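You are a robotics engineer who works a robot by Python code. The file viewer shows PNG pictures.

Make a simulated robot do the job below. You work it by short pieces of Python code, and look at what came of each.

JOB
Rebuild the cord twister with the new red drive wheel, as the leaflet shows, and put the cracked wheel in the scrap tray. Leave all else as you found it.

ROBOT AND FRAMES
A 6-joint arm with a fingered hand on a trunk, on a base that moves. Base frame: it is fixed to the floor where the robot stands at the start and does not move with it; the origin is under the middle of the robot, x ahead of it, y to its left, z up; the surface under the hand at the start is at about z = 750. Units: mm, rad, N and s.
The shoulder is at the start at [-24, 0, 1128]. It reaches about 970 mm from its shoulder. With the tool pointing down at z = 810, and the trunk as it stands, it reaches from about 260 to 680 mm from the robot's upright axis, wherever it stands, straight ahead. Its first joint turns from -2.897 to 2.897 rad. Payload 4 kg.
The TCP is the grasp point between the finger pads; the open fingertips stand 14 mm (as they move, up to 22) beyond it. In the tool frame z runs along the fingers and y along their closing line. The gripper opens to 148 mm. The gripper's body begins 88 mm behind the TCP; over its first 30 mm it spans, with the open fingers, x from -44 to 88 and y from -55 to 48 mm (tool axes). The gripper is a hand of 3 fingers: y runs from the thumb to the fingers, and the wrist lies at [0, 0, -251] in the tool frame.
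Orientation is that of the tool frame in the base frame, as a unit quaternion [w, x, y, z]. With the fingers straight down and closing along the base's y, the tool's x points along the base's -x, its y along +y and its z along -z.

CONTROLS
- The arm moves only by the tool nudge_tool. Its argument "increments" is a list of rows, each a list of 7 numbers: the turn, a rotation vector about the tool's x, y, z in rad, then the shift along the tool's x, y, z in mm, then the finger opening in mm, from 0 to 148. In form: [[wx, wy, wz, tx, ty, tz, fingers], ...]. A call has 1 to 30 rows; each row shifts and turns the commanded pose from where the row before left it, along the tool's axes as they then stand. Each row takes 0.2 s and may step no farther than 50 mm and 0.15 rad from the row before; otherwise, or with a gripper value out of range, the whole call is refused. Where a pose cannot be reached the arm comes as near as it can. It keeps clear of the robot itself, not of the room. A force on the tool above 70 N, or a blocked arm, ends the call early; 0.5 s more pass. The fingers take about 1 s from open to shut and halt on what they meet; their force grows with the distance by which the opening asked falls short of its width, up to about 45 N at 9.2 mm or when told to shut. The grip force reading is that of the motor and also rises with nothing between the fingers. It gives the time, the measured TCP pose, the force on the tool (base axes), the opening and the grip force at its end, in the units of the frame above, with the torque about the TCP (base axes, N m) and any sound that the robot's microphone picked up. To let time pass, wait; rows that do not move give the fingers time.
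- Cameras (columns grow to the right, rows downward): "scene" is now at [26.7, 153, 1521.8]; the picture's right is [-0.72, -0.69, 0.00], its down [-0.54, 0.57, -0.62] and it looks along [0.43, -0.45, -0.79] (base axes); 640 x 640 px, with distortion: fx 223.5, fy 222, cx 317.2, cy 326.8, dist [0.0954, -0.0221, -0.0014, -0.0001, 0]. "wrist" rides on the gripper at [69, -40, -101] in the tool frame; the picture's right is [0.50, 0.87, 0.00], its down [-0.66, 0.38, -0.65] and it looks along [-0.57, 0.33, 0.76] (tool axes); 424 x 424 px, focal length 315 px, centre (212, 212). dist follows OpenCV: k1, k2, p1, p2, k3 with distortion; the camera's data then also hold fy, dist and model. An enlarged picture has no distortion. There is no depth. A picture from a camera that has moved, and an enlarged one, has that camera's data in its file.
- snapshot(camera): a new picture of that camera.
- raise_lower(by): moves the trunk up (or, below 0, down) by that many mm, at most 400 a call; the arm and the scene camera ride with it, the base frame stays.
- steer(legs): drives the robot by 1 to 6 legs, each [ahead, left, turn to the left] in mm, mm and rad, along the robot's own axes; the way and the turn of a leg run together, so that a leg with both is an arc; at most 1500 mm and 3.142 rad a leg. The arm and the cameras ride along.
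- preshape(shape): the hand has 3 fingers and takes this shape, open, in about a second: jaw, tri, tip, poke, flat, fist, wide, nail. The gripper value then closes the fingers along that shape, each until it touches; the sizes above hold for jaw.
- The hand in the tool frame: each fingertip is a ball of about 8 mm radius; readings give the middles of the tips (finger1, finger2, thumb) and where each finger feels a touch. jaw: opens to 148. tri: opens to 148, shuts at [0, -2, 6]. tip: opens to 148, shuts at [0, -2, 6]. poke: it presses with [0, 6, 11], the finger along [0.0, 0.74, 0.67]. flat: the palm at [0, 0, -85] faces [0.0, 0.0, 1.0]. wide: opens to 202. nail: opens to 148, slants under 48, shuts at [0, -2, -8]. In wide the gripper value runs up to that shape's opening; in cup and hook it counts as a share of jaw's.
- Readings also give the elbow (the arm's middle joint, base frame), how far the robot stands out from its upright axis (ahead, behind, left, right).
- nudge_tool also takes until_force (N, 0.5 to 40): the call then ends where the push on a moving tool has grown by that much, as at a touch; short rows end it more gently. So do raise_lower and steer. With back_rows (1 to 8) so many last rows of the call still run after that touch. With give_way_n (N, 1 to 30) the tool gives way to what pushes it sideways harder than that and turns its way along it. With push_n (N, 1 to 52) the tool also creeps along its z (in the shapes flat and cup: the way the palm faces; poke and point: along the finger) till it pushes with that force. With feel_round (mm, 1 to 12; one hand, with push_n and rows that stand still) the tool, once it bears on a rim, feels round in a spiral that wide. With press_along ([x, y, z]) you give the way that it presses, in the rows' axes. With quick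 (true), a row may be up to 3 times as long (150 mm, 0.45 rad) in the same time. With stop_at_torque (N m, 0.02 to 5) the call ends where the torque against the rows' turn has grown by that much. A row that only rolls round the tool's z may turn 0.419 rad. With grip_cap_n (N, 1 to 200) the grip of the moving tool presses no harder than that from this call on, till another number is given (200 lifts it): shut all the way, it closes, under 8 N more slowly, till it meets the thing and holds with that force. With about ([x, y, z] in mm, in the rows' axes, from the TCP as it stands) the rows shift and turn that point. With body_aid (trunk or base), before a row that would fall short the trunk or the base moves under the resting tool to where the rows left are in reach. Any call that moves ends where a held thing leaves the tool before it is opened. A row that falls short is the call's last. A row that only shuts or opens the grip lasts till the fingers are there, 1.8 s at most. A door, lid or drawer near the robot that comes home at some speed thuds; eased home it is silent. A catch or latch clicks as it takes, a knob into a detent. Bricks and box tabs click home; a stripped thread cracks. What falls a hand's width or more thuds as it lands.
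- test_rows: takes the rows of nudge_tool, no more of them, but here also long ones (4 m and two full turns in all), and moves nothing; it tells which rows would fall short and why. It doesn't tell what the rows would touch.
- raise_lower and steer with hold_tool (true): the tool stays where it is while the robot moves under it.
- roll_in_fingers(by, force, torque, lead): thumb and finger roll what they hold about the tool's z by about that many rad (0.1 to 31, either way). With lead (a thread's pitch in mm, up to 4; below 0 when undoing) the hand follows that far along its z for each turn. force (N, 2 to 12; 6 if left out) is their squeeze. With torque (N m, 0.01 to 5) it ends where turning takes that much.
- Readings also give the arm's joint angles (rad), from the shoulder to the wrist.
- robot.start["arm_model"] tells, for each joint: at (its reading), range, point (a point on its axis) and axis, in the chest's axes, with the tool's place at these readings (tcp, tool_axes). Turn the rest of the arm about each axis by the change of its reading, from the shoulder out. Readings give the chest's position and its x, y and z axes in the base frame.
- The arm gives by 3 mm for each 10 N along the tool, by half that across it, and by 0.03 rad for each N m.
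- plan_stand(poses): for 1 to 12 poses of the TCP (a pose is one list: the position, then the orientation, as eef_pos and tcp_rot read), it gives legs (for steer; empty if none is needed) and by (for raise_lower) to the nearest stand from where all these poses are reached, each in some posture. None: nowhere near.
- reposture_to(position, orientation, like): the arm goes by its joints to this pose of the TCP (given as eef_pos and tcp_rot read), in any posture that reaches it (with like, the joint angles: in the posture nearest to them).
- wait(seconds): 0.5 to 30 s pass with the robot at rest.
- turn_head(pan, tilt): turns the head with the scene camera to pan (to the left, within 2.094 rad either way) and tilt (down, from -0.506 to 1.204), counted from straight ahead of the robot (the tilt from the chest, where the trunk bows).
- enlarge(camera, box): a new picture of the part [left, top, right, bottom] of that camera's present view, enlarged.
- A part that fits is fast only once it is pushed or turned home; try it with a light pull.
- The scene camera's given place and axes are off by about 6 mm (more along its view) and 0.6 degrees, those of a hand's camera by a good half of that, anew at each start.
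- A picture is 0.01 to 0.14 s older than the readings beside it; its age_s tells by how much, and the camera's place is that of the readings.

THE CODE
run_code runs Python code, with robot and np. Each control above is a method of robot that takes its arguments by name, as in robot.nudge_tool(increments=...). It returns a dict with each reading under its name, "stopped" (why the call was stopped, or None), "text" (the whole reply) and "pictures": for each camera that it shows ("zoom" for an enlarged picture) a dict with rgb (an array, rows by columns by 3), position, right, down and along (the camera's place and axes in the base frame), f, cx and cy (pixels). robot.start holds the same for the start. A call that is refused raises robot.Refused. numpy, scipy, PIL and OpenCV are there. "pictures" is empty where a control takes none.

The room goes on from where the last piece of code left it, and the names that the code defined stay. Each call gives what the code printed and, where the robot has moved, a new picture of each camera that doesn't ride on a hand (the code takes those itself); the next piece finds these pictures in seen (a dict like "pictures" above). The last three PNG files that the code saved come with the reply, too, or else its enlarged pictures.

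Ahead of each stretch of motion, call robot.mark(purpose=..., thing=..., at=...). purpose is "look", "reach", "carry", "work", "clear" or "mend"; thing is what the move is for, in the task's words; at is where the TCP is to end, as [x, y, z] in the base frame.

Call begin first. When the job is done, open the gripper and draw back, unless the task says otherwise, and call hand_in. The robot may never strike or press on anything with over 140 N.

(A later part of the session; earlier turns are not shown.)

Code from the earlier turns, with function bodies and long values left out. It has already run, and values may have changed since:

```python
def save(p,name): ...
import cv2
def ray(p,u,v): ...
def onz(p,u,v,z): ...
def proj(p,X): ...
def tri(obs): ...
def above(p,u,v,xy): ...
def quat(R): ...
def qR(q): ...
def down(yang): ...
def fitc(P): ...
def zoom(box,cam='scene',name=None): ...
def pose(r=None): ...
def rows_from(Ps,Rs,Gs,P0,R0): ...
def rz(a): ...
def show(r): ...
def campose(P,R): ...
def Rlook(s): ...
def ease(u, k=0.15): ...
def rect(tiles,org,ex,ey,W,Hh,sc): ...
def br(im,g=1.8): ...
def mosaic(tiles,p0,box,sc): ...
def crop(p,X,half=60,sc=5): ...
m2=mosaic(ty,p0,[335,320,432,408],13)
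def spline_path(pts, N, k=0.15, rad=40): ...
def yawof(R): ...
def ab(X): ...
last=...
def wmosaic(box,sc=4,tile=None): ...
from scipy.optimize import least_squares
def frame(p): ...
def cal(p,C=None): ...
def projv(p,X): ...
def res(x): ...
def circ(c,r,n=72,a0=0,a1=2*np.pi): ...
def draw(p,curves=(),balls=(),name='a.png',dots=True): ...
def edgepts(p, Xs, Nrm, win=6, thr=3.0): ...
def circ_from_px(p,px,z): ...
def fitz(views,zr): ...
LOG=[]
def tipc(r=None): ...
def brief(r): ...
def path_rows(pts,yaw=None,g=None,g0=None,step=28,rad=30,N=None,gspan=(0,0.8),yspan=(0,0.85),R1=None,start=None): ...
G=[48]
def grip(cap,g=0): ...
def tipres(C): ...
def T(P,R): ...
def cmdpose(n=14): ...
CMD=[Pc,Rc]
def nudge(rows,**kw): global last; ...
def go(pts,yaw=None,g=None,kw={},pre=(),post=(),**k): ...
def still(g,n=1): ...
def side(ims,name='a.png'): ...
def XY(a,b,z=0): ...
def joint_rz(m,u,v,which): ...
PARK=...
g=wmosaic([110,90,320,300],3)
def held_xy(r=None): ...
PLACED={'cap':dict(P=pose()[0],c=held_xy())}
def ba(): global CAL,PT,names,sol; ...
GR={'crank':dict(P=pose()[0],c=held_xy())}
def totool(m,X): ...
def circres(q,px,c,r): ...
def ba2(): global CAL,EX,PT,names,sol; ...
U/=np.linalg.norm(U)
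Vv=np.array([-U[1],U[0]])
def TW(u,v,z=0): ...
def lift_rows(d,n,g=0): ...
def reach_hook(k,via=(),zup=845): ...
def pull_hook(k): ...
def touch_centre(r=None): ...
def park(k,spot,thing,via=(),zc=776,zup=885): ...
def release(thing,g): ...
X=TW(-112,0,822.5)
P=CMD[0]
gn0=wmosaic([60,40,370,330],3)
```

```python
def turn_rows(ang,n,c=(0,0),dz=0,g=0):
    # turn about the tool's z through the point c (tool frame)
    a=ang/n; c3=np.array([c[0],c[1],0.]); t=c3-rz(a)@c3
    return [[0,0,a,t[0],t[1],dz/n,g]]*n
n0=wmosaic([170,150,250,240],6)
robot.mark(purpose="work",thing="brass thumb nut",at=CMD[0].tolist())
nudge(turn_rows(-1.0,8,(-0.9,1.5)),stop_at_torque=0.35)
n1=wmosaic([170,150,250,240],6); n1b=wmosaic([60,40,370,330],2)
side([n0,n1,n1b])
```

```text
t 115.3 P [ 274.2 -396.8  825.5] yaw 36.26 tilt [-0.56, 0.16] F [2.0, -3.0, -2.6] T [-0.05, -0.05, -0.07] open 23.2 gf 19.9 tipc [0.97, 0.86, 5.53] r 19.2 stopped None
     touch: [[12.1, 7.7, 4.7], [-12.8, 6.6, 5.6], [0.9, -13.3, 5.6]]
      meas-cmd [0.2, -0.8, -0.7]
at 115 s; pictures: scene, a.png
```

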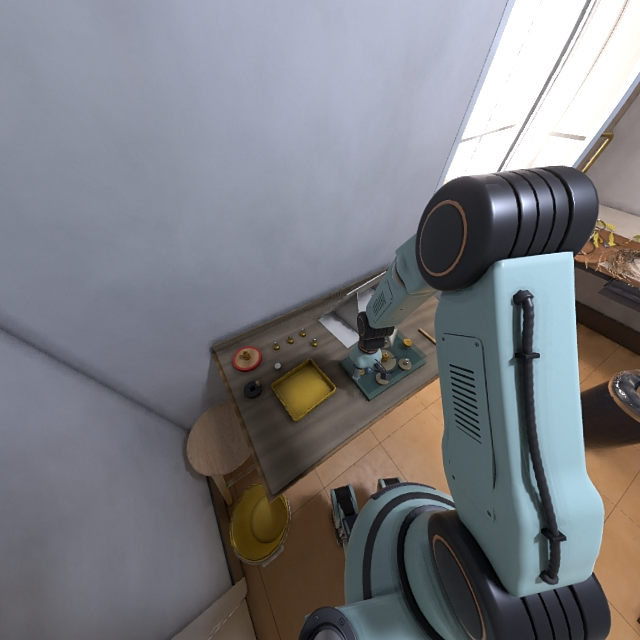

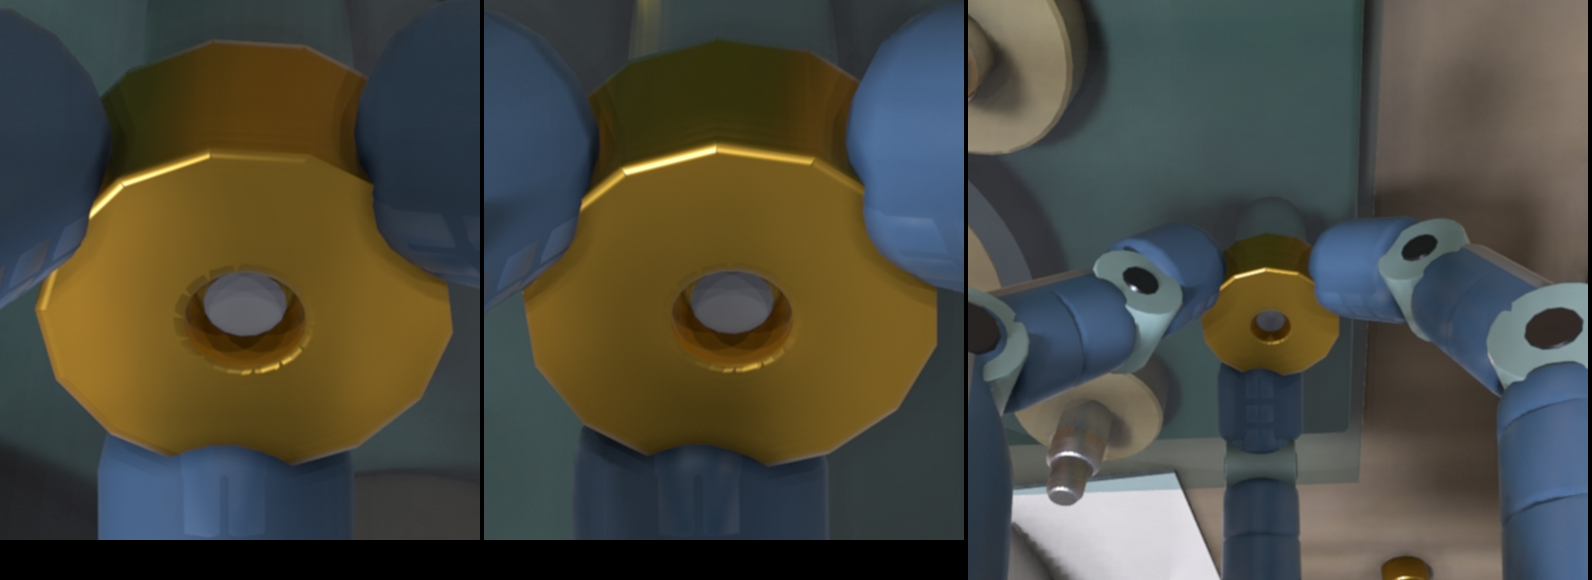

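```python
def ortho(p,c,z,half,sc):
    q=cal(p); n=int(2*half*sc); xs,ys=np.meshgrid((np.arange(n)-n/2)/sc,(np.arange(n)-n/2)/sc)
    X=np.array([c[0],c[1],z])+xs[...,None]*np.array([*U,0])-ys[...,None]*np.array([*Vv,0])
    uv=projv(q,X.reshape(-1,3)).reshape(n,n,2).astype(np.float32)
    return cv2.remap(np.asarray(p['rgb']),uv[...,0],uv[...,1],cv2.INTER_CUBIC)
c=TW(-112,0)
side([ortho(p,c,822,18,16) for p in (gn0,n0,n1)])
for p,px in ((gn0,[(1143-694,400),(1197-694,406),(1090-694,406)]),(n0,[(210,154),(305,160),(122,184),(40,310),(452,320)]),(n1,[(717-484,149),(812-484,161),(625-484,172)])):
    print([round(float(np.degrees(np.arctan2(*(onz(cal(p),u,v,822)-c)[1::-1]))),1) for u,v in px])
```

```text
[102.4, 72.2, 130.7]
[103.8, 79.3, 129.4, -176.9, 10.6]
[159.6, 131.8, -172.3]
at 115 s; pictures: a.png
```

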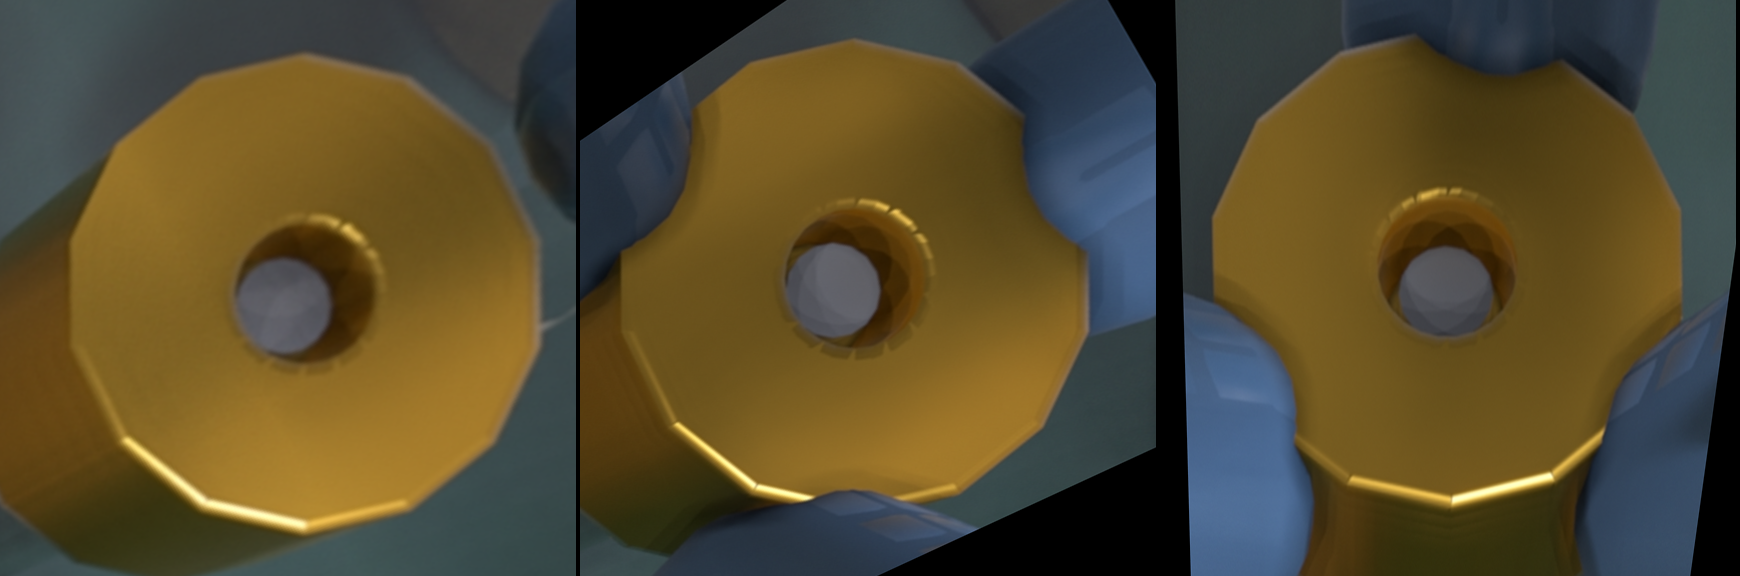

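```python
def smosaic(box,sc=13,tile=40):
    p0=robot.snapshot(camera='scene')['pictures']['scene']; p0=dict(p0,dist=None); p0.pop('fy',None)
    def starts(a,b):
        n=max(1,int(np.ceil((b-a-tile+8)/(tile*0.75)))+1); return [int(v) for v in np.linspace(a-4,b-tile+4,n)]
    T=[zoom([x,y,x+tile,y+tile]) for x in starts(box[0],box[2]) for y in starts(box[1],box[3])]
    m=mosaic(T,p0,box,sc); m['cam']='s'; return m
m6=smosaic([335,320,432,408]); print(m6['position'],m2['position'],m6['along']*100,m2['along']*100)
pts=[onz(cal(m2),u,v,z) for u,v,z in ((428,1053,762),(432,962,806),(1169,462,806),(1155,541,780),(54,578,762),(162,368,764),(931,285,822),(1085,104,774))]
draw(m6,[np.array(pts)],name='a.png')
```

```text
[ 172.4  -20.3 1522. ] [ 171.9  -19.7 1522. ] [ 37.  -49.8 -78.5] [ 37.  -49.8 -78.4]
at 115 s; pictures: a.png
```

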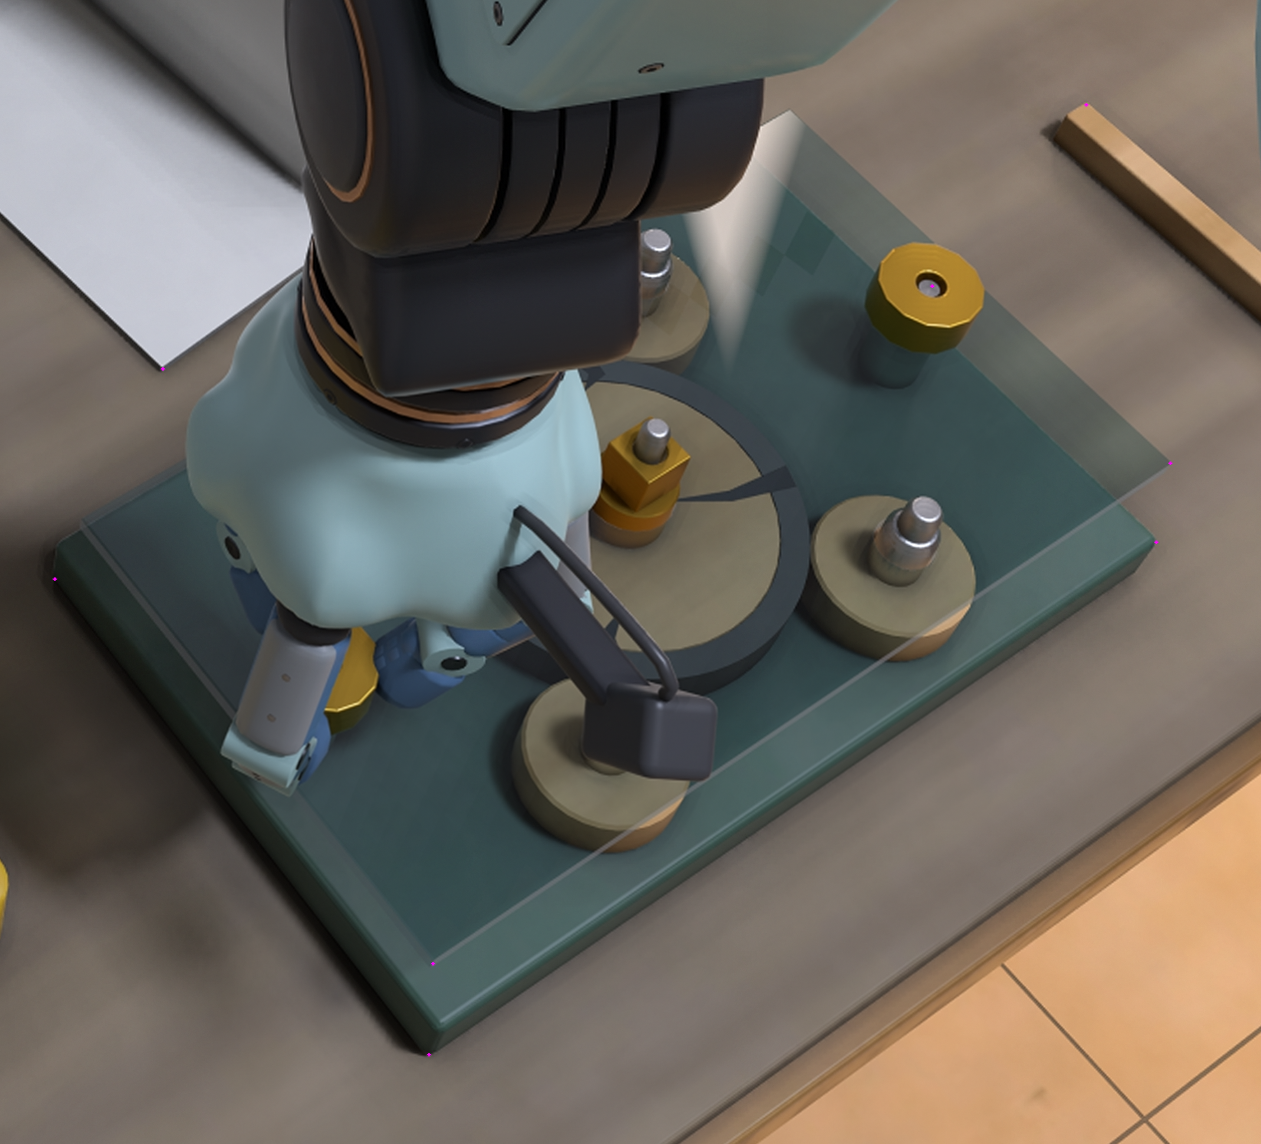

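```python
print(last['joint angles'])
nudge(turn_rows(-1.12,6,(-0.3,0.8)),stop_at_torque=0.35)
n2=wmosaic([170,150,250,240],6)
side([n1,n2,ortho(n2,c,822,18,15)])
```

```text
[-0.007, 0.564, 0.0, 2.129, -0.016, 0.326, -1.391]
t 116.8 P [ 277.  -397.8  826.3] yaw 100.33 tilt [-0.2, -0.36] F [5.9, -0.9, -3.5] T [-0.05, -0.04, 0.03] open 22.8 gf 19.7 tipc [0.77, 2.54, 5.43] r 19.0 stopped None
     touch: [[14.0, 4.9, 4.2], [-11.2, 9.8, 5.1], [-1.0, -12.9, 5.7]]
      meas-cmd [2.1, -1.0, 0.2]
at 117 s; pictures: scene, a.png
```

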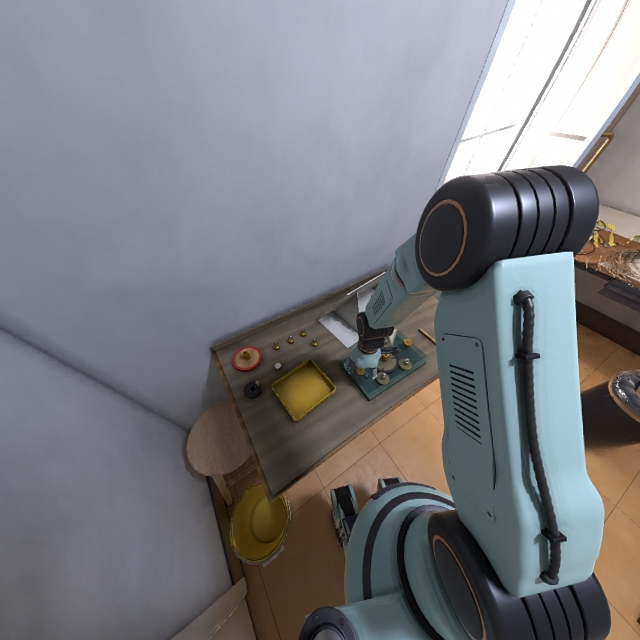

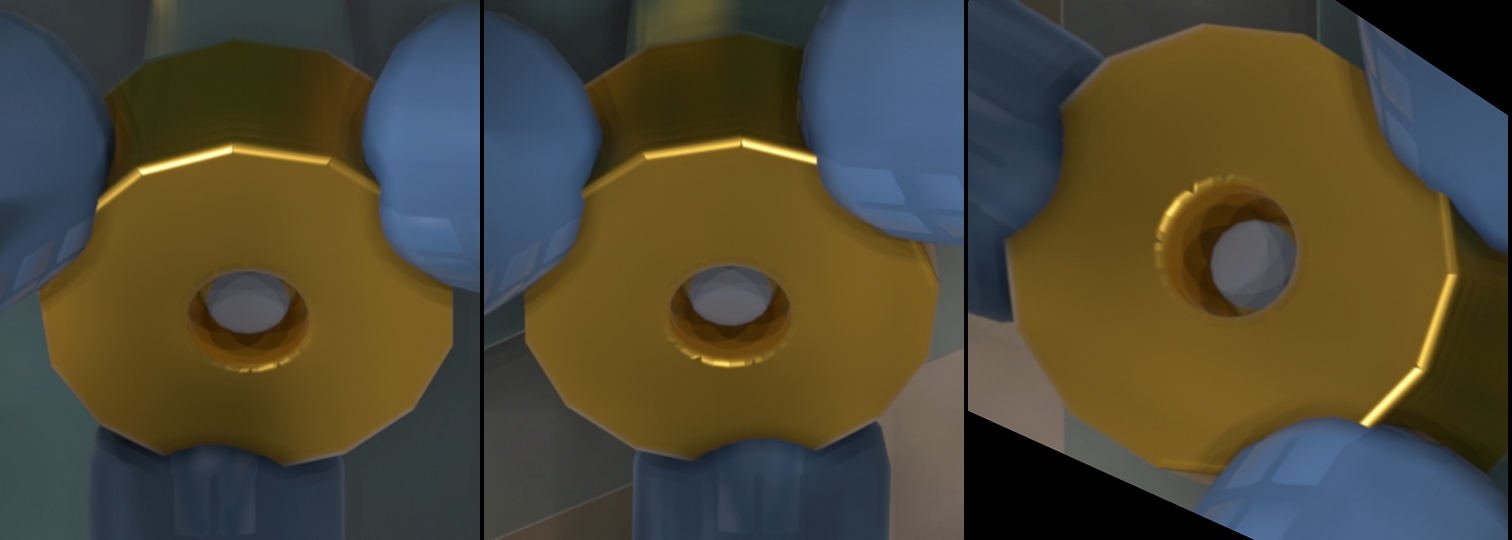

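```python
def fit_circle_edges(p,c,z,r,a0=0,a1=360,win=5,n=60,it=3,fix_r=False,thr=2.0):
    c=np.array(c[:2],float)
    for _ in range(it):
        t=np.radians(np.linspace(a0,a1,n,endpoint=False)); N=np.c_[np.cos(t),np.sin(t),0*t]
        E=edgepts(p,np.array([*c,z])+r*N,N,win=win,thr=thr); q=cal(p)
        P=np.array([onz(q,u,v,z)[:2] for _,u,v in E])
        f=lambda x:np.linalg.norm(P-x[:2],axis=1)-(r if fix_r else x[2])
        s=least_squares(f,[*c,r],loss='cauchy',f_scale=0.08); c=s.x[:2]; r=r if fix_r else s.x[2]
    return c,r,np.median(np.abs(s.fun)),len(P)
for nm,p,hp,pp in (('n0',n0,(245,318),(245,304)),('n1',n1,(248,316),(248,302)),('n2',n2,(246,311),(246,294))):
    q=cal(p); h0=onz(q,*hp,822); p0_=onz(q,*pp,822); az=np.degrees(np.arctan2(*(q['position']-h0)[1::-1]))
    hc,hr,he,_=fit_circle_edges(p,h0,822,4.4,az-110,az+110,win=4)
    pc,pr,pe,_=fit_circle_edges(p,p0_,822,3.0,az+70,az+290,win=5)
    d=q['position']-h0; tn=np.linalg.norm(d[:2])/d[2]; e=d[:2]/np.linalg.norm(d[:2])
    print(nm,'hole',hc,round(hr,2),round(he,2),'pin r',round(pr,2),round(pe,2),'depth',round((pc-hc)@e/tn,2),'side',round(np.cross([*e,0],[*(pc-hc),0])[2],2))
print(last['joint angles'])
side([cv2.resize(p['rgb'][240:400,160:330],None,fx=3.6,fy=3.6,interpolation=cv2.INTER_CUBIC) for p in (n0,n1,n2)])
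```

```text
n0 hole [ 275.6 -395. ] 4.32 0.03 pin r 2.94 0.01 depth 1.83 side 0.01
n1 hole [ 276.  -396.1] 4.34 0.01 pin r 2.94 0.01 depth 2.07 side 0.02
n2 hole [ 276.1 -395.6] 4.43 0.01 pin r 2.98 0.01 depth 2.44 side -0.0
[-0.012, 0.562, 0.0, 2.131, -0.023, 0.316, -2.499]
at 117 s; pictures: a.png
```

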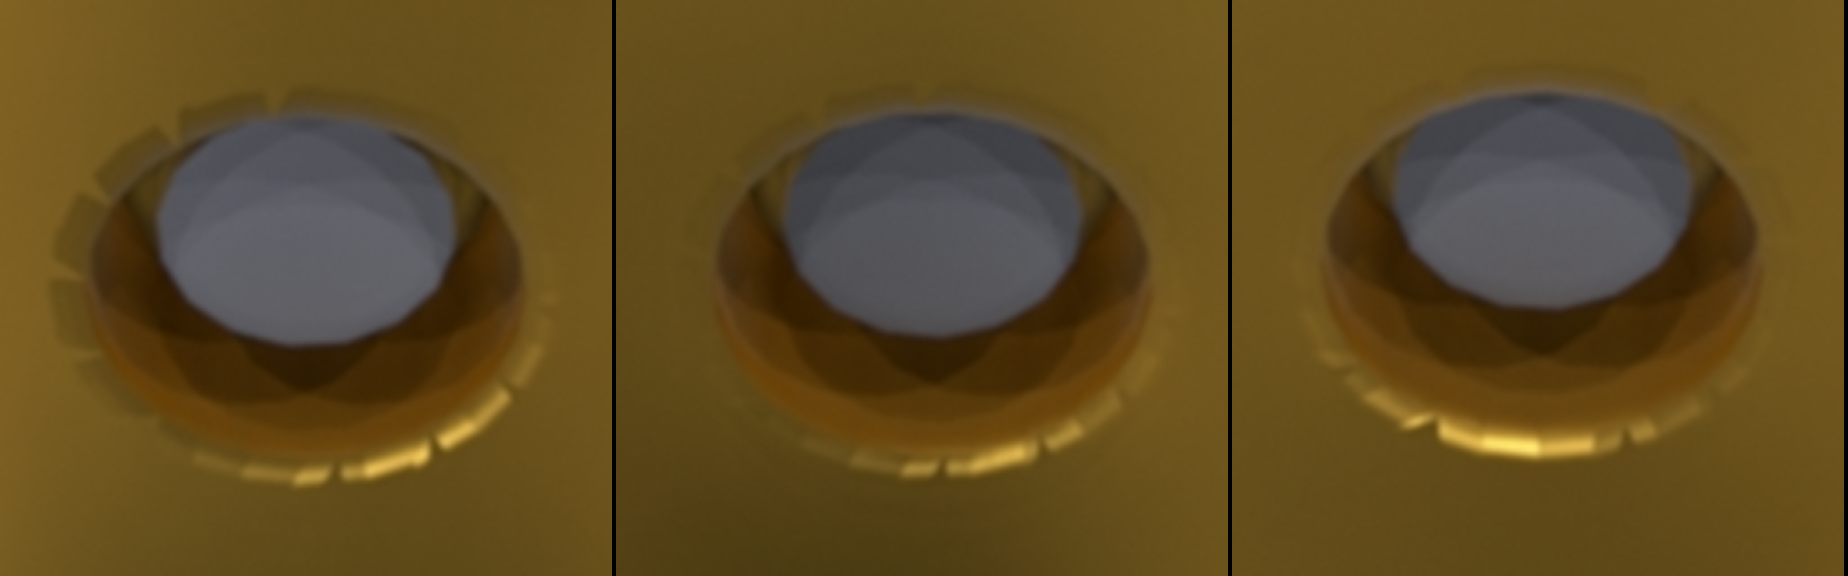

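```python
NL=TW(-112,0)
robot.mark(purpose="reach",thing="brass thumb nut",at=[NL[0],NL[1],826.5])
go([[NL[0],NL[1],841]],yaw=69,g=44,pre=still(44,1),N=5,yspan=(0.1,1))
last=robot.preshape(shape='tip'); G[0]=last['opening']; brief(last); print(last['fingertips']); CMD[:]=cmdpose()
go([[NL[0],NL[1],834]],yaw=69,g=44,N=4,gspan=(0,0.5),post=still(44,1))
print(last['fingertips'])
g=wmosaic([0,0,424,424],2); save(g,'a.png')
```

```text
Traceback (most recent call last):
  File "code42", line 3, in <module>
    go([[NL[0],NL[1],841]],yaw=69,g=44,pre=still(44,1),N=5,yspan=(0.1,1))
    ~~^^^^^^^^^^^^^^^^^^^^^^^^^^^^^^^^^^^^^^^^^^^^^^^^^^^^^^^^^^^^^^^^^^^
  File "code21", line 17, in go
    return nudge(list(pre)+path_rows(pts,yaw,g,start=(P,R),**k)+list(post),**kw)
  File "code21", line 5, in nudge
    last=robot.nudge_tool(increments=rows,**kw); LOG.append(last); G[0]=rows[-1][6]
Refused: row 3 steps farther than a row can; nothing moved
at 117 s; pictures: scene
```

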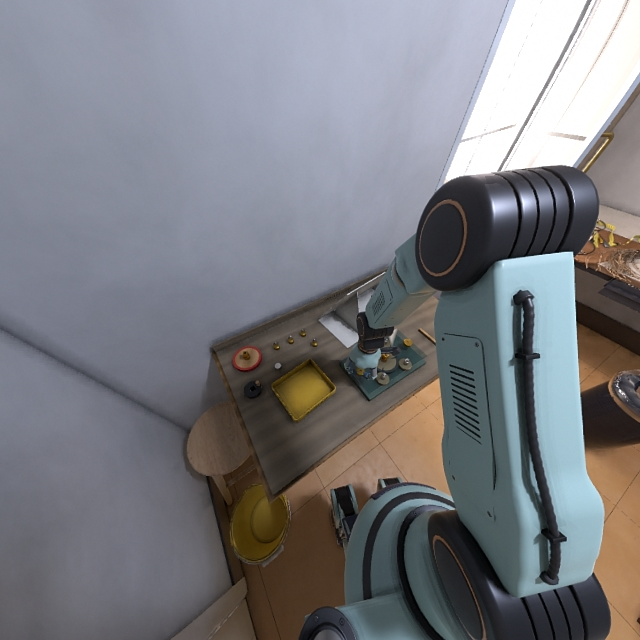

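```python
go([[NL[0],NL[1],841]],yaw=69,g=44,pre=still(44,1),N=6,yspan=(0.0,1))
last=robot.preshape(shape='tip'); G[0]=last['opening']; brief(last); print(last['fingertips']); G[0]=min(G[0],148); CMD[:]=cmdpose()
go([[NL[0],NL[1],836]],yaw=69,g=44,N=4,gspan=(0,0.5),post=still(44,1))
print(last['fingertips'])
g=wmosaic([0,0,424,424],2); save(g,'a.png')
```

```text
t 119.7 P [ 274.7 -394.6  840.5] yaw 68.91 tilt [-0.15, -0.2] F [0.6, -0.6, 0.4] T [0.01, 0.02, 0.0] open 44.0 gf 0.0 tipc [0.56, -0.2, 5.17] r 29.8 stopped None
      meas-cmd [0.0, 1.1, -0.5]
t 120.6 P [ 274.7 -394.6  840.4] yaw 68.91 tilt [-0.13, -0.09] F [0.2, -0.5, 0.6] T [0.02, 0.0, -0.04] open 139.3 gf 0.1 tipc [0.27, -0.29, 6.2] r 80.9 stopped None
[[70.2, 40.4, 6.2], [-69.3, 41.0, 6.5], [0.1, -81.2, 5.9]]
t 122.2 P [ 273.4 -395.9  836.8] yaw 68.91 tilt [-0.13, -0.09] F [-0.6, -0.3, -0.1] T [-0.02, 0.0, 0.01] open 62.2 gf 0.0 tipc [0.31, -6.76, 6.03] r 37.4 stopped None
      meas-cmd [-1.3, -0.2, 0.8]
[[29.0, 17.3, 5.7], [-28.8, 16.8, 6.0], [0.1, -44.2, 6.4]]
at 122 s; pictures: scene, a.png
```

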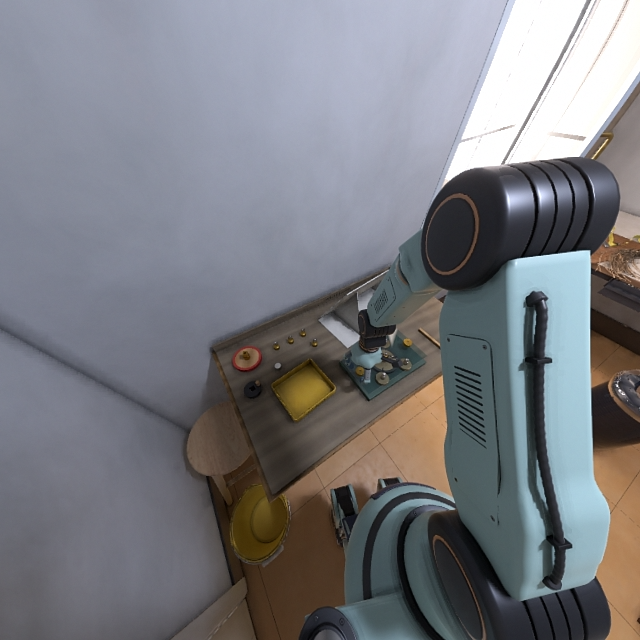

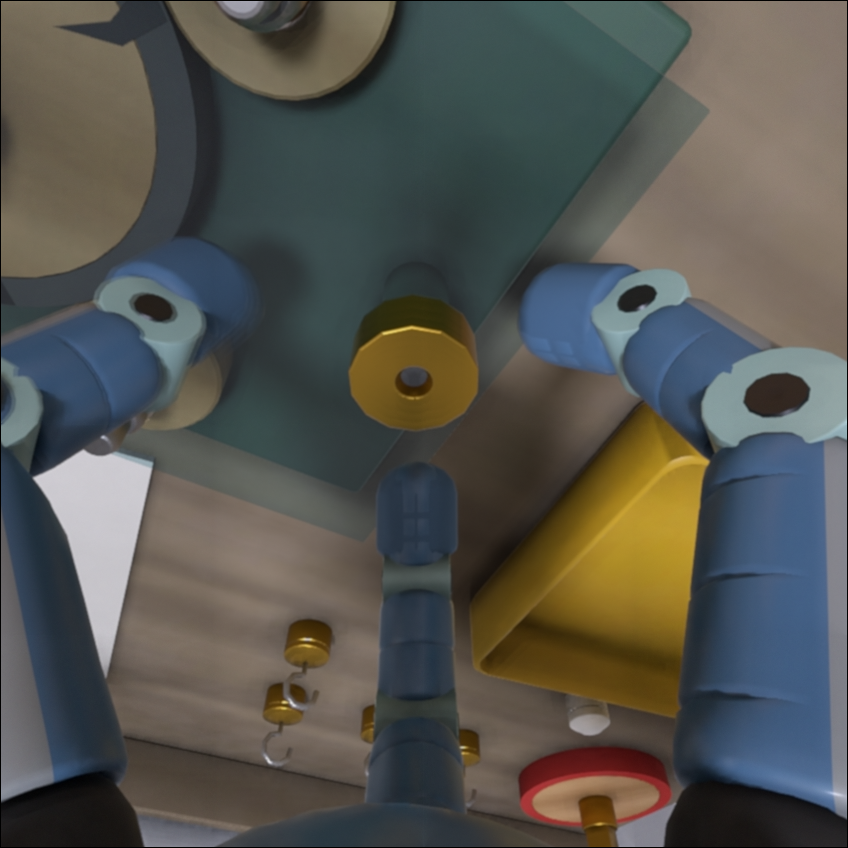

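```python
def pin_depth(z,name=None):
    p=wmosaic([165,130,255,250],6); q=cal(p)
    return p
go([[NL[0]+0.5,NL[1],826.3]],yaw=69,g=42,N=3)
def roll(**kw):
    global last
    last=robot.roll_in_fingers(**kw); LOG.append(last); brief(last); print(last['fingertips']); G[0]=min(148,last['opening']); CMD[:]=cmdpose(); print('cmd',CMD[0],np.degrees(yawof(CMD[1])).round(1)); return last
robot.mark(purpose="work",thing="brass thumb nut",at=[NL[0],NL[1],834])
roll(by=-6.3,force=8,lead=-2)
n3=wmosaic([130,110,290,280],5); save(n3,'a.png')
```

```text
t 123.5 P [ 274.2 -395.4  826.8] yaw 68.91 tilt [-0.13, -0.09] F [-0.2, 0.7, -1.4] T [-0.02, 0.02, 0.01] open 42.2 gf 0.1 tipc [0.33, 0.16, 6.0] r 29.0 stopped None
      meas-cmd [-1.0, 0.3, 0.5]
t 155.8 P [ 274.9 -397.8  828.5] yaw 69.72 tilt [0.15, 0.21] F [0.8, -0.3, 0.8] T [0.02, -0.02, 0.0] open 33.9 gf 0.0 tipc [-0.74, -0.02, 5.9] r 24.8 stopped None
     mean force: [-0.03, 0.05, 0.11]
     fingers rolled: -6.301
     strokes: 3
[[20.1, 13.4, 5.5], [-21.7, 13.2, 6.2], [-0.1, -24.8, 6.0]]
cmd [ 275.6 -396.6  828.2] 69.9
at 156 s; pictures: scene, a.png
```

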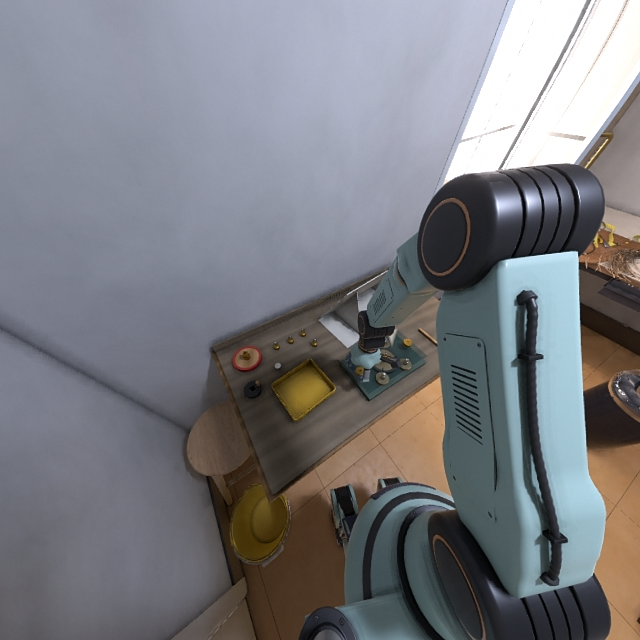

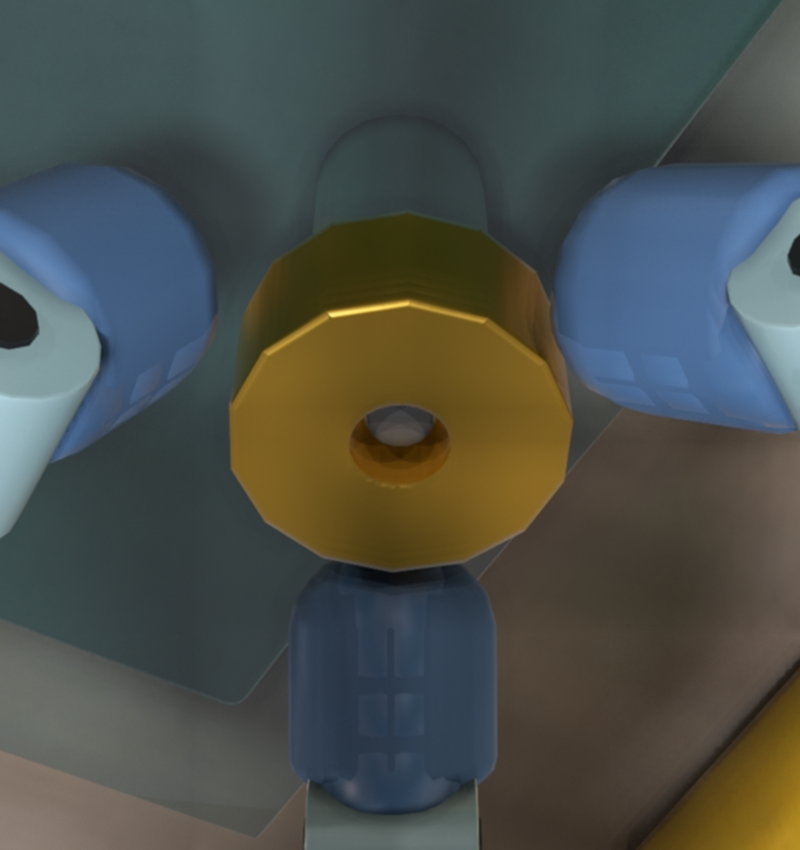

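```python
def nut_state(p,hp,z0):
    # hole centre, pin depth, from the hole's rim and the far edge of the pin's top
    q=cal(p); h0=onz(q,*hp,z0); az=np.degrees(np.arctan2(*(q['position']-h0)[1::-1]))
    hc,hr,he,_=fit_circle_edges(p,h0,z0,4.4,az-110,az+110,win=5)
    return hc,hr,az
hc,hr,az=nut_state(n3,(400,445),824.5); q=cal(n3); d=q['position']-[*hc,824.5]; tn=np.linalg.norm(d[:2])/d[2]; e=d[:2]/np.linalg.norm(d[:2])
far=onz(q,399,446,824.5); print(hc,hr,'depth',((far[:2]-hc)@e+2.95)/tn)
for nm,p,px in (('n0',n0,(245,336)),('n2',n2,(246,326))):
    hc2,_,_=nut_state(p,(246,315),822); q=cal(p); far=onz(q,*px,822); d=q['position']-[*hc2,822]; tn=np.linalg.norm(d[:2])/d[2]; e=d[:2]/np.linalg.norm(d[:2]); print(nm,((far[:2]-hc2)@e+2.95)/tn)
print(last['text'])
```

```text
[ 275.9 -395.8] 4.314145735623468 depth 3.6217982303325926
n0 1.777006820933797
n2 2.2790360241993297
t: 155.8
eef_pos: [274.9, -397.8, 828.5]
tcp_rot: [0.001, 0.176, 0.984, 0.002]
wrist_force: [0.8, -0.3, 0.8]
mean force: [-0.03, 0.05, 0.11]
torque: [0.02, -0.02, 0.0]
opening: 33.9
gripper_force: 0.0
shape: tip
fingertips: [[20.1, 13.4, 5.5], [-21.7, 13.2, 6.2], [-0.1, -24.8, 6.0]]
joint angles: [-0.007, 0.555, 0.0, 2.129, 0.007, 0.328, -1.997]
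elbow: [168.7, -293.2, 1397.0]
trunk travel left (down, up): [-277.0, 39.0]
robot x, y, heading: [-3.4, -123.9, -0.778]
stands out: [440.0, 276.0, 345.0, 260.0]
chest position: [-41.3, -87.3, 1132.2]
chest axes: [[0.7046, -0.6977, -0.1295], [0.7037, 0.7105, 0.0], [0.092, -0.0911, 0.9916]]
head pan, tilt: [-0.152, 0.902]
fingers rolled: -6.301
strokes: 3
at 156 s; pictures: none, as the robot has not moved
```

```python
def spin_rows(ang,g,to=None,dz=0.,extra=0.):
    # roll about the tool's z, eased; the TCP goes to `to` (base) or rises by dz, with `extra` in the last third
    n=int(np.ceil(abs(ang)/0.41))+1; w=np.ones(n); w[0]=w[-1]=0.5; w/=w.sum(); s=np.cumsum(w)
    P,R=CMD; Pt=P+[0,0,dz] if to is None else np.array(to,float)
    Ps=[P+(Pt-P)*k+np.array([0,0,extra*np.clip((k-0.66)/0.34,0,1)]) for k in s]
    return rows_from(Ps,[R@rz(ang*k) for k in s],[g]*n,P,R)
J7=lambda:last['joint angles'][6]
def nut_look(z0):
    p=wmosaic([135,110,285,280],4); return p
def unscrew_stroke(c,z,cap=12):
    nudge(still(39,1)+spin_rows(2.85-J7(),39,to=[c[0],c[1],z]))
    a=nut_look(z)
    nudge(still(0,2),grip_cap_n=cap)
    ang=-2.85-J7()
    nudge(spin_rows(ang,0,dz=-ang/2/np.pi*1.5,extra=2.0)+still(0,2))
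    return a,nut_look(z)
cL=np.array([275.5,-395.7])
a,b=unscrew_stroke(cL,826.5); side([a,b])
```

```text
t 159.3 P [ 276.5 -395.4  827.9] yaw 152.16 tilt [-0.02, 0.26] F [-0.5, 0.0, 0.6] T [0.04, 0.04, -0.03] open 38.8 gf 0.0 tipc [-0.04, -0.18, 6.37] r 27.5 stopped None
      meas-cmd [1.0, 0.3, 1.4]
t 160.7 P [ 276.9 -395.5  827.4] yaw 152.26 tilt [-0.02, 0.26] F [0.7, 0.3, -0.4] T [-0.04, -0.04, -0.01] open 24.0 gf 8.0 tipc [-0.18, -0.24, 5.53] r 20.1 stopped None
     mean force: [0.7, -0.12, 0.11]
     touch: [[11.9, 8.1, 5.1], [-11.5, 6.9, 6.2], [0.8, -13.9, 5.9]]
      meas-cmd [1.4, 0.2, 0.9]
t 164.2 P [ 275.2 -396.1  828.5] yaw 118.71 tilt [-0.09, 0.33] F [1.4, -1.4, -4.0] T [-0.02, -0.03, -0.05] open 24.2 gf 11.8 tipc [-0.65, -0.82, 5.67] r 19.5 stopped None
     mean force: [1.97, -1.75, -4.38]
     touch: [[11.9, 8.2, 4.5], [-11.3, 7.7, 6.9], [0.3, -14.8, 5.6]]
      meas-cmd [-0.3, -0.4, -1.4]
at 164 s; pictures: scene, a.png
```

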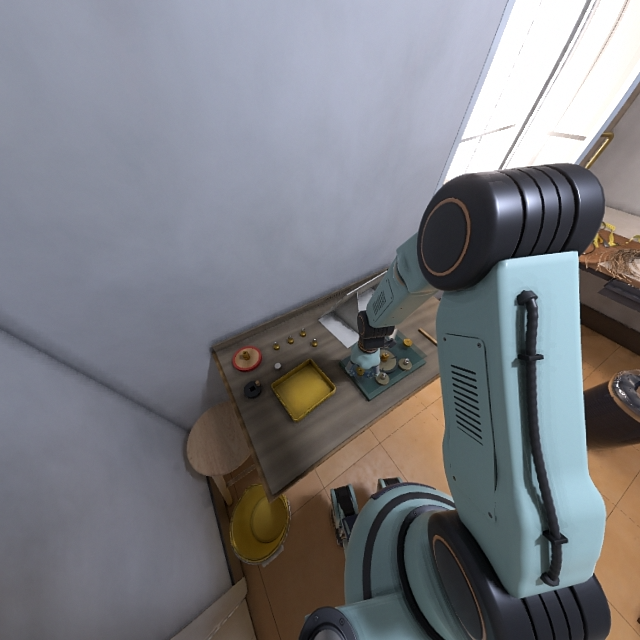

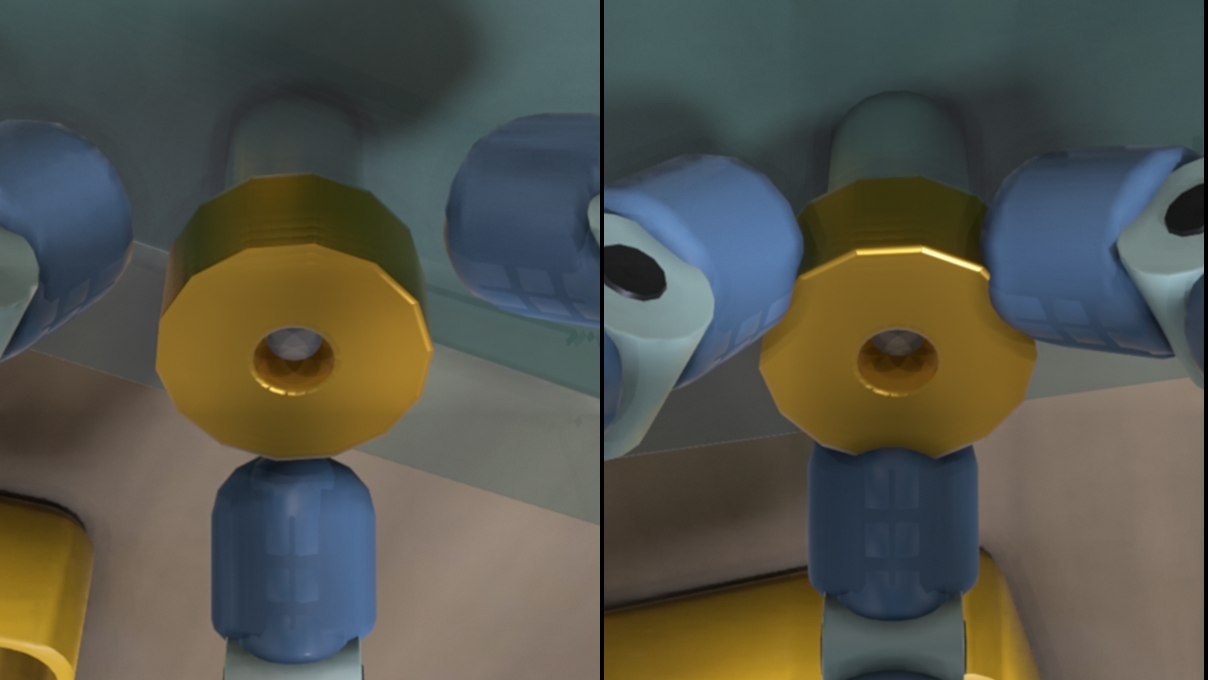

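```python
def meanF(r=None):
    r=r or last; return np.array(r['mean force']) if 'mean force' in r else np.array(r['wrist_force'])
top=825.2; ims=[]
for i in range(5):
    a,b=unscrew_stroke(cL,max(826.5,top+1.2)); top+=1.36; ims.append(b)
    if meanF()[2]>-1.8 or last['stopped']: break
print(i,top); side(ims[-3:])
```

```text
t 169.0 P [ 275.8 -394.6  827. ] yaw 152.16 tilt [-0.02, 0.26] F [0.3, -0.2, -0.5] T [0.02, 0.01, -0.01] open 39.1 gf 0.0 tipc [-0.29, -0.57, 5.57] r 27.7 stopped None
      meas-cmd [0.3, 1.1, 0.5]
t 170.3 P [ 275.9 -394.7  826.7] yaw 152.26 tilt [-0.02, 0.26] F [0.1, -0.8, -0.4] T [0.03, 0.0, 0.0] open 26.2 gf 8.1 tipc [2.38, 0.44, 5.8] r 20.3 stopped None
     mean force: [-0.43, 0.09, 0.28]
     touch: [[13.0, 7.7, 5.9], [-12.0, 5.8, 5.4], [-1.1, -14.6, 4.9]]
      meas-cmd [0.4, 1.0, 0.2]
t 173.8 P [ 277.1 -395.3  828.6] yaw 119.32 tilt [-0.03, 0.11] F [1.9, -1.2, -4.3] T [-0.04, -0.02, -0.04] open 24.9 gf 11.8 tipc [1.47, 0.94, 5.67] r 19.7 stopped None
     mean force: [1.78, -1.31, -3.86]
     touch: [[12.5, 9.1, 5.8], [-12.3, 6.6, 4.5], [-1.1, -13.8, 5.8]]
      meas-cmd [1.6, 0.4, -1.3]
t 178.5 P [ 275.4 -394.7  827.4] yaw 152.16 tilt [-0.12, 0.2] F [0.0, 0.3, 0.5] T [0.01, -0.01, 0.0] open 39.3 gf 0.1 tipc [0.74, -0.39, 5.97] r 27.4 stopped None
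      meas-cmd [-0.1, 1.0, -0.4]
t 179.8 P [ 275.4 -394.7  827.2] yaw 152.67 tilt [-0.06, 0.1] F [0.1, -0.1, 0.0] T [0.0, -0.03, 0.02] open 24.6 gf 8.4 tipc [0.45, -0.44, 5.33] r 19.9 stopped None
     mean force: [-0.24, 0.05, 0.16]
     touch: [[13.1, 7.0, 5.9], [-12.6, 6.1, 4.5], [0.0, -13.9, 5.6]]
      meas-cmd [-0.1, 1.0, -0.6]
t 183.3 P [ 275.3 -395.1  830.2] yaw 119.55 tilt [0.08, 0.61] F [0.1, 2.0, -1.0] T [0.03, 0.01, 0.04] open 24.8 gf 12.1 tipc [0.13, -0.81, 5.83] r 19.5 stopped None
     mean force: [0.59, 2.2, -0.83]
     touch: [[13.9, 5.1, 5.8], [-11.6, 5.9, 4.7], [0.6, -15.7, 6.4]]
      meas-cmd [-0.2, 0.6, -0.9]
1 827.9200000000001
at 183 s; pictures: scene, a.png
```

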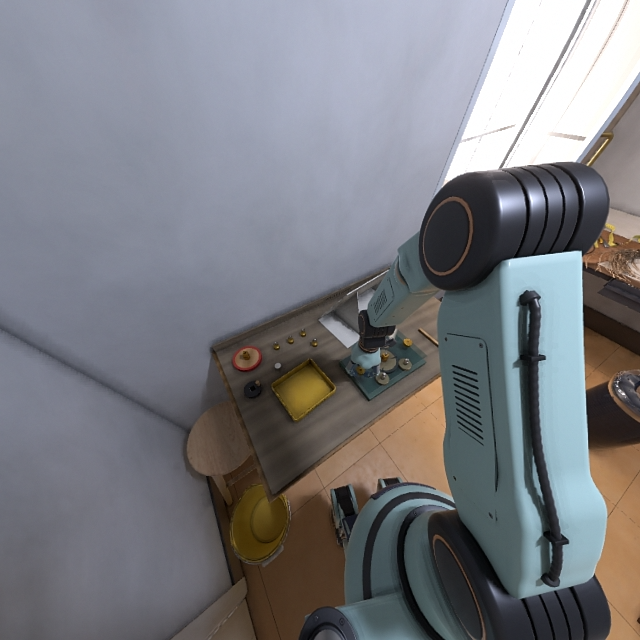

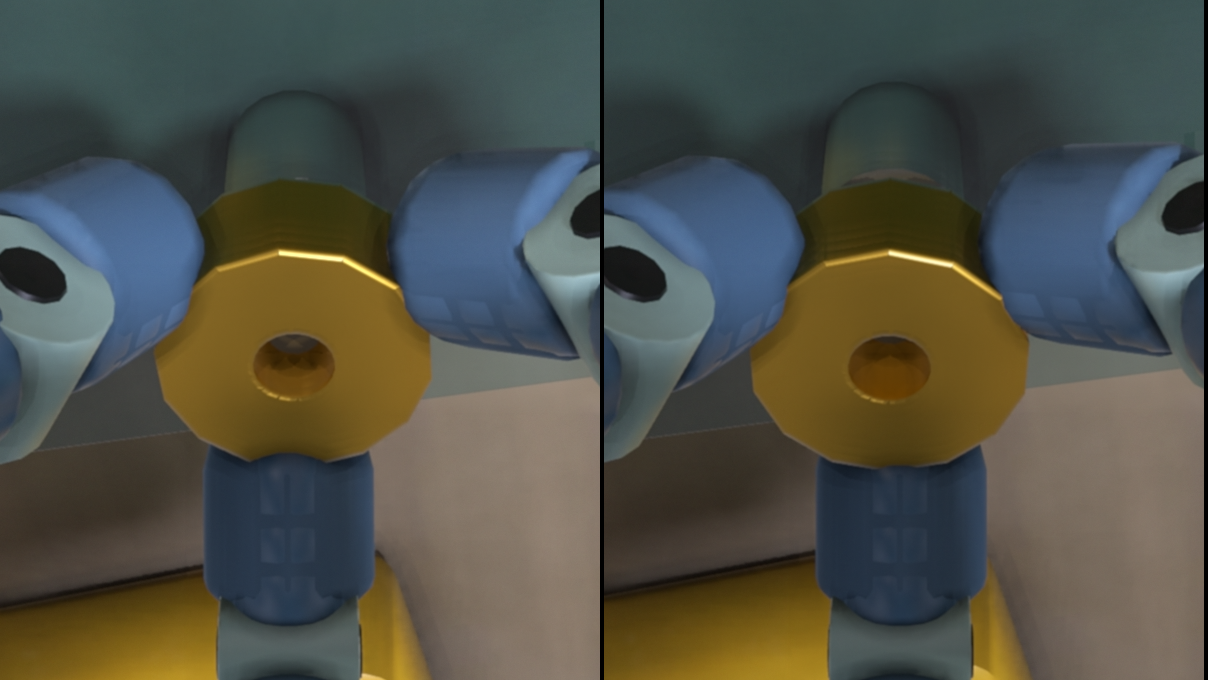

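```python
robot.mark(purpose="carry",thing="brass thumb nut",at=XY(*PARK['nR'],777).tolist())
nudge(lift_rows(4,2)+lift_rows(12,3),until_force=6)
nl1=wmosaic([110,60,310,290],4); save(nl1,'a.png')
```

```text
t 184.8 P [ 276.3 -397.5  847. ] yaw 119.18 tilt [-0.0, 0.47] F [0.5, 0.3, -0.7] T [0.01, 0.01, 0.05] open 25.3 gf 12.6 tipc [1.5, -0.72, 5.7] r 19.6 stopped None
     touch: [[14.3, 5.1, 6.1], [-12.0, 7.0, 5.2], [-0.2, -15.3, 5.6]]
      meas-cmd [0.1, -2.2, -0.4]
at 185 s; pictures: scene, a.png
```

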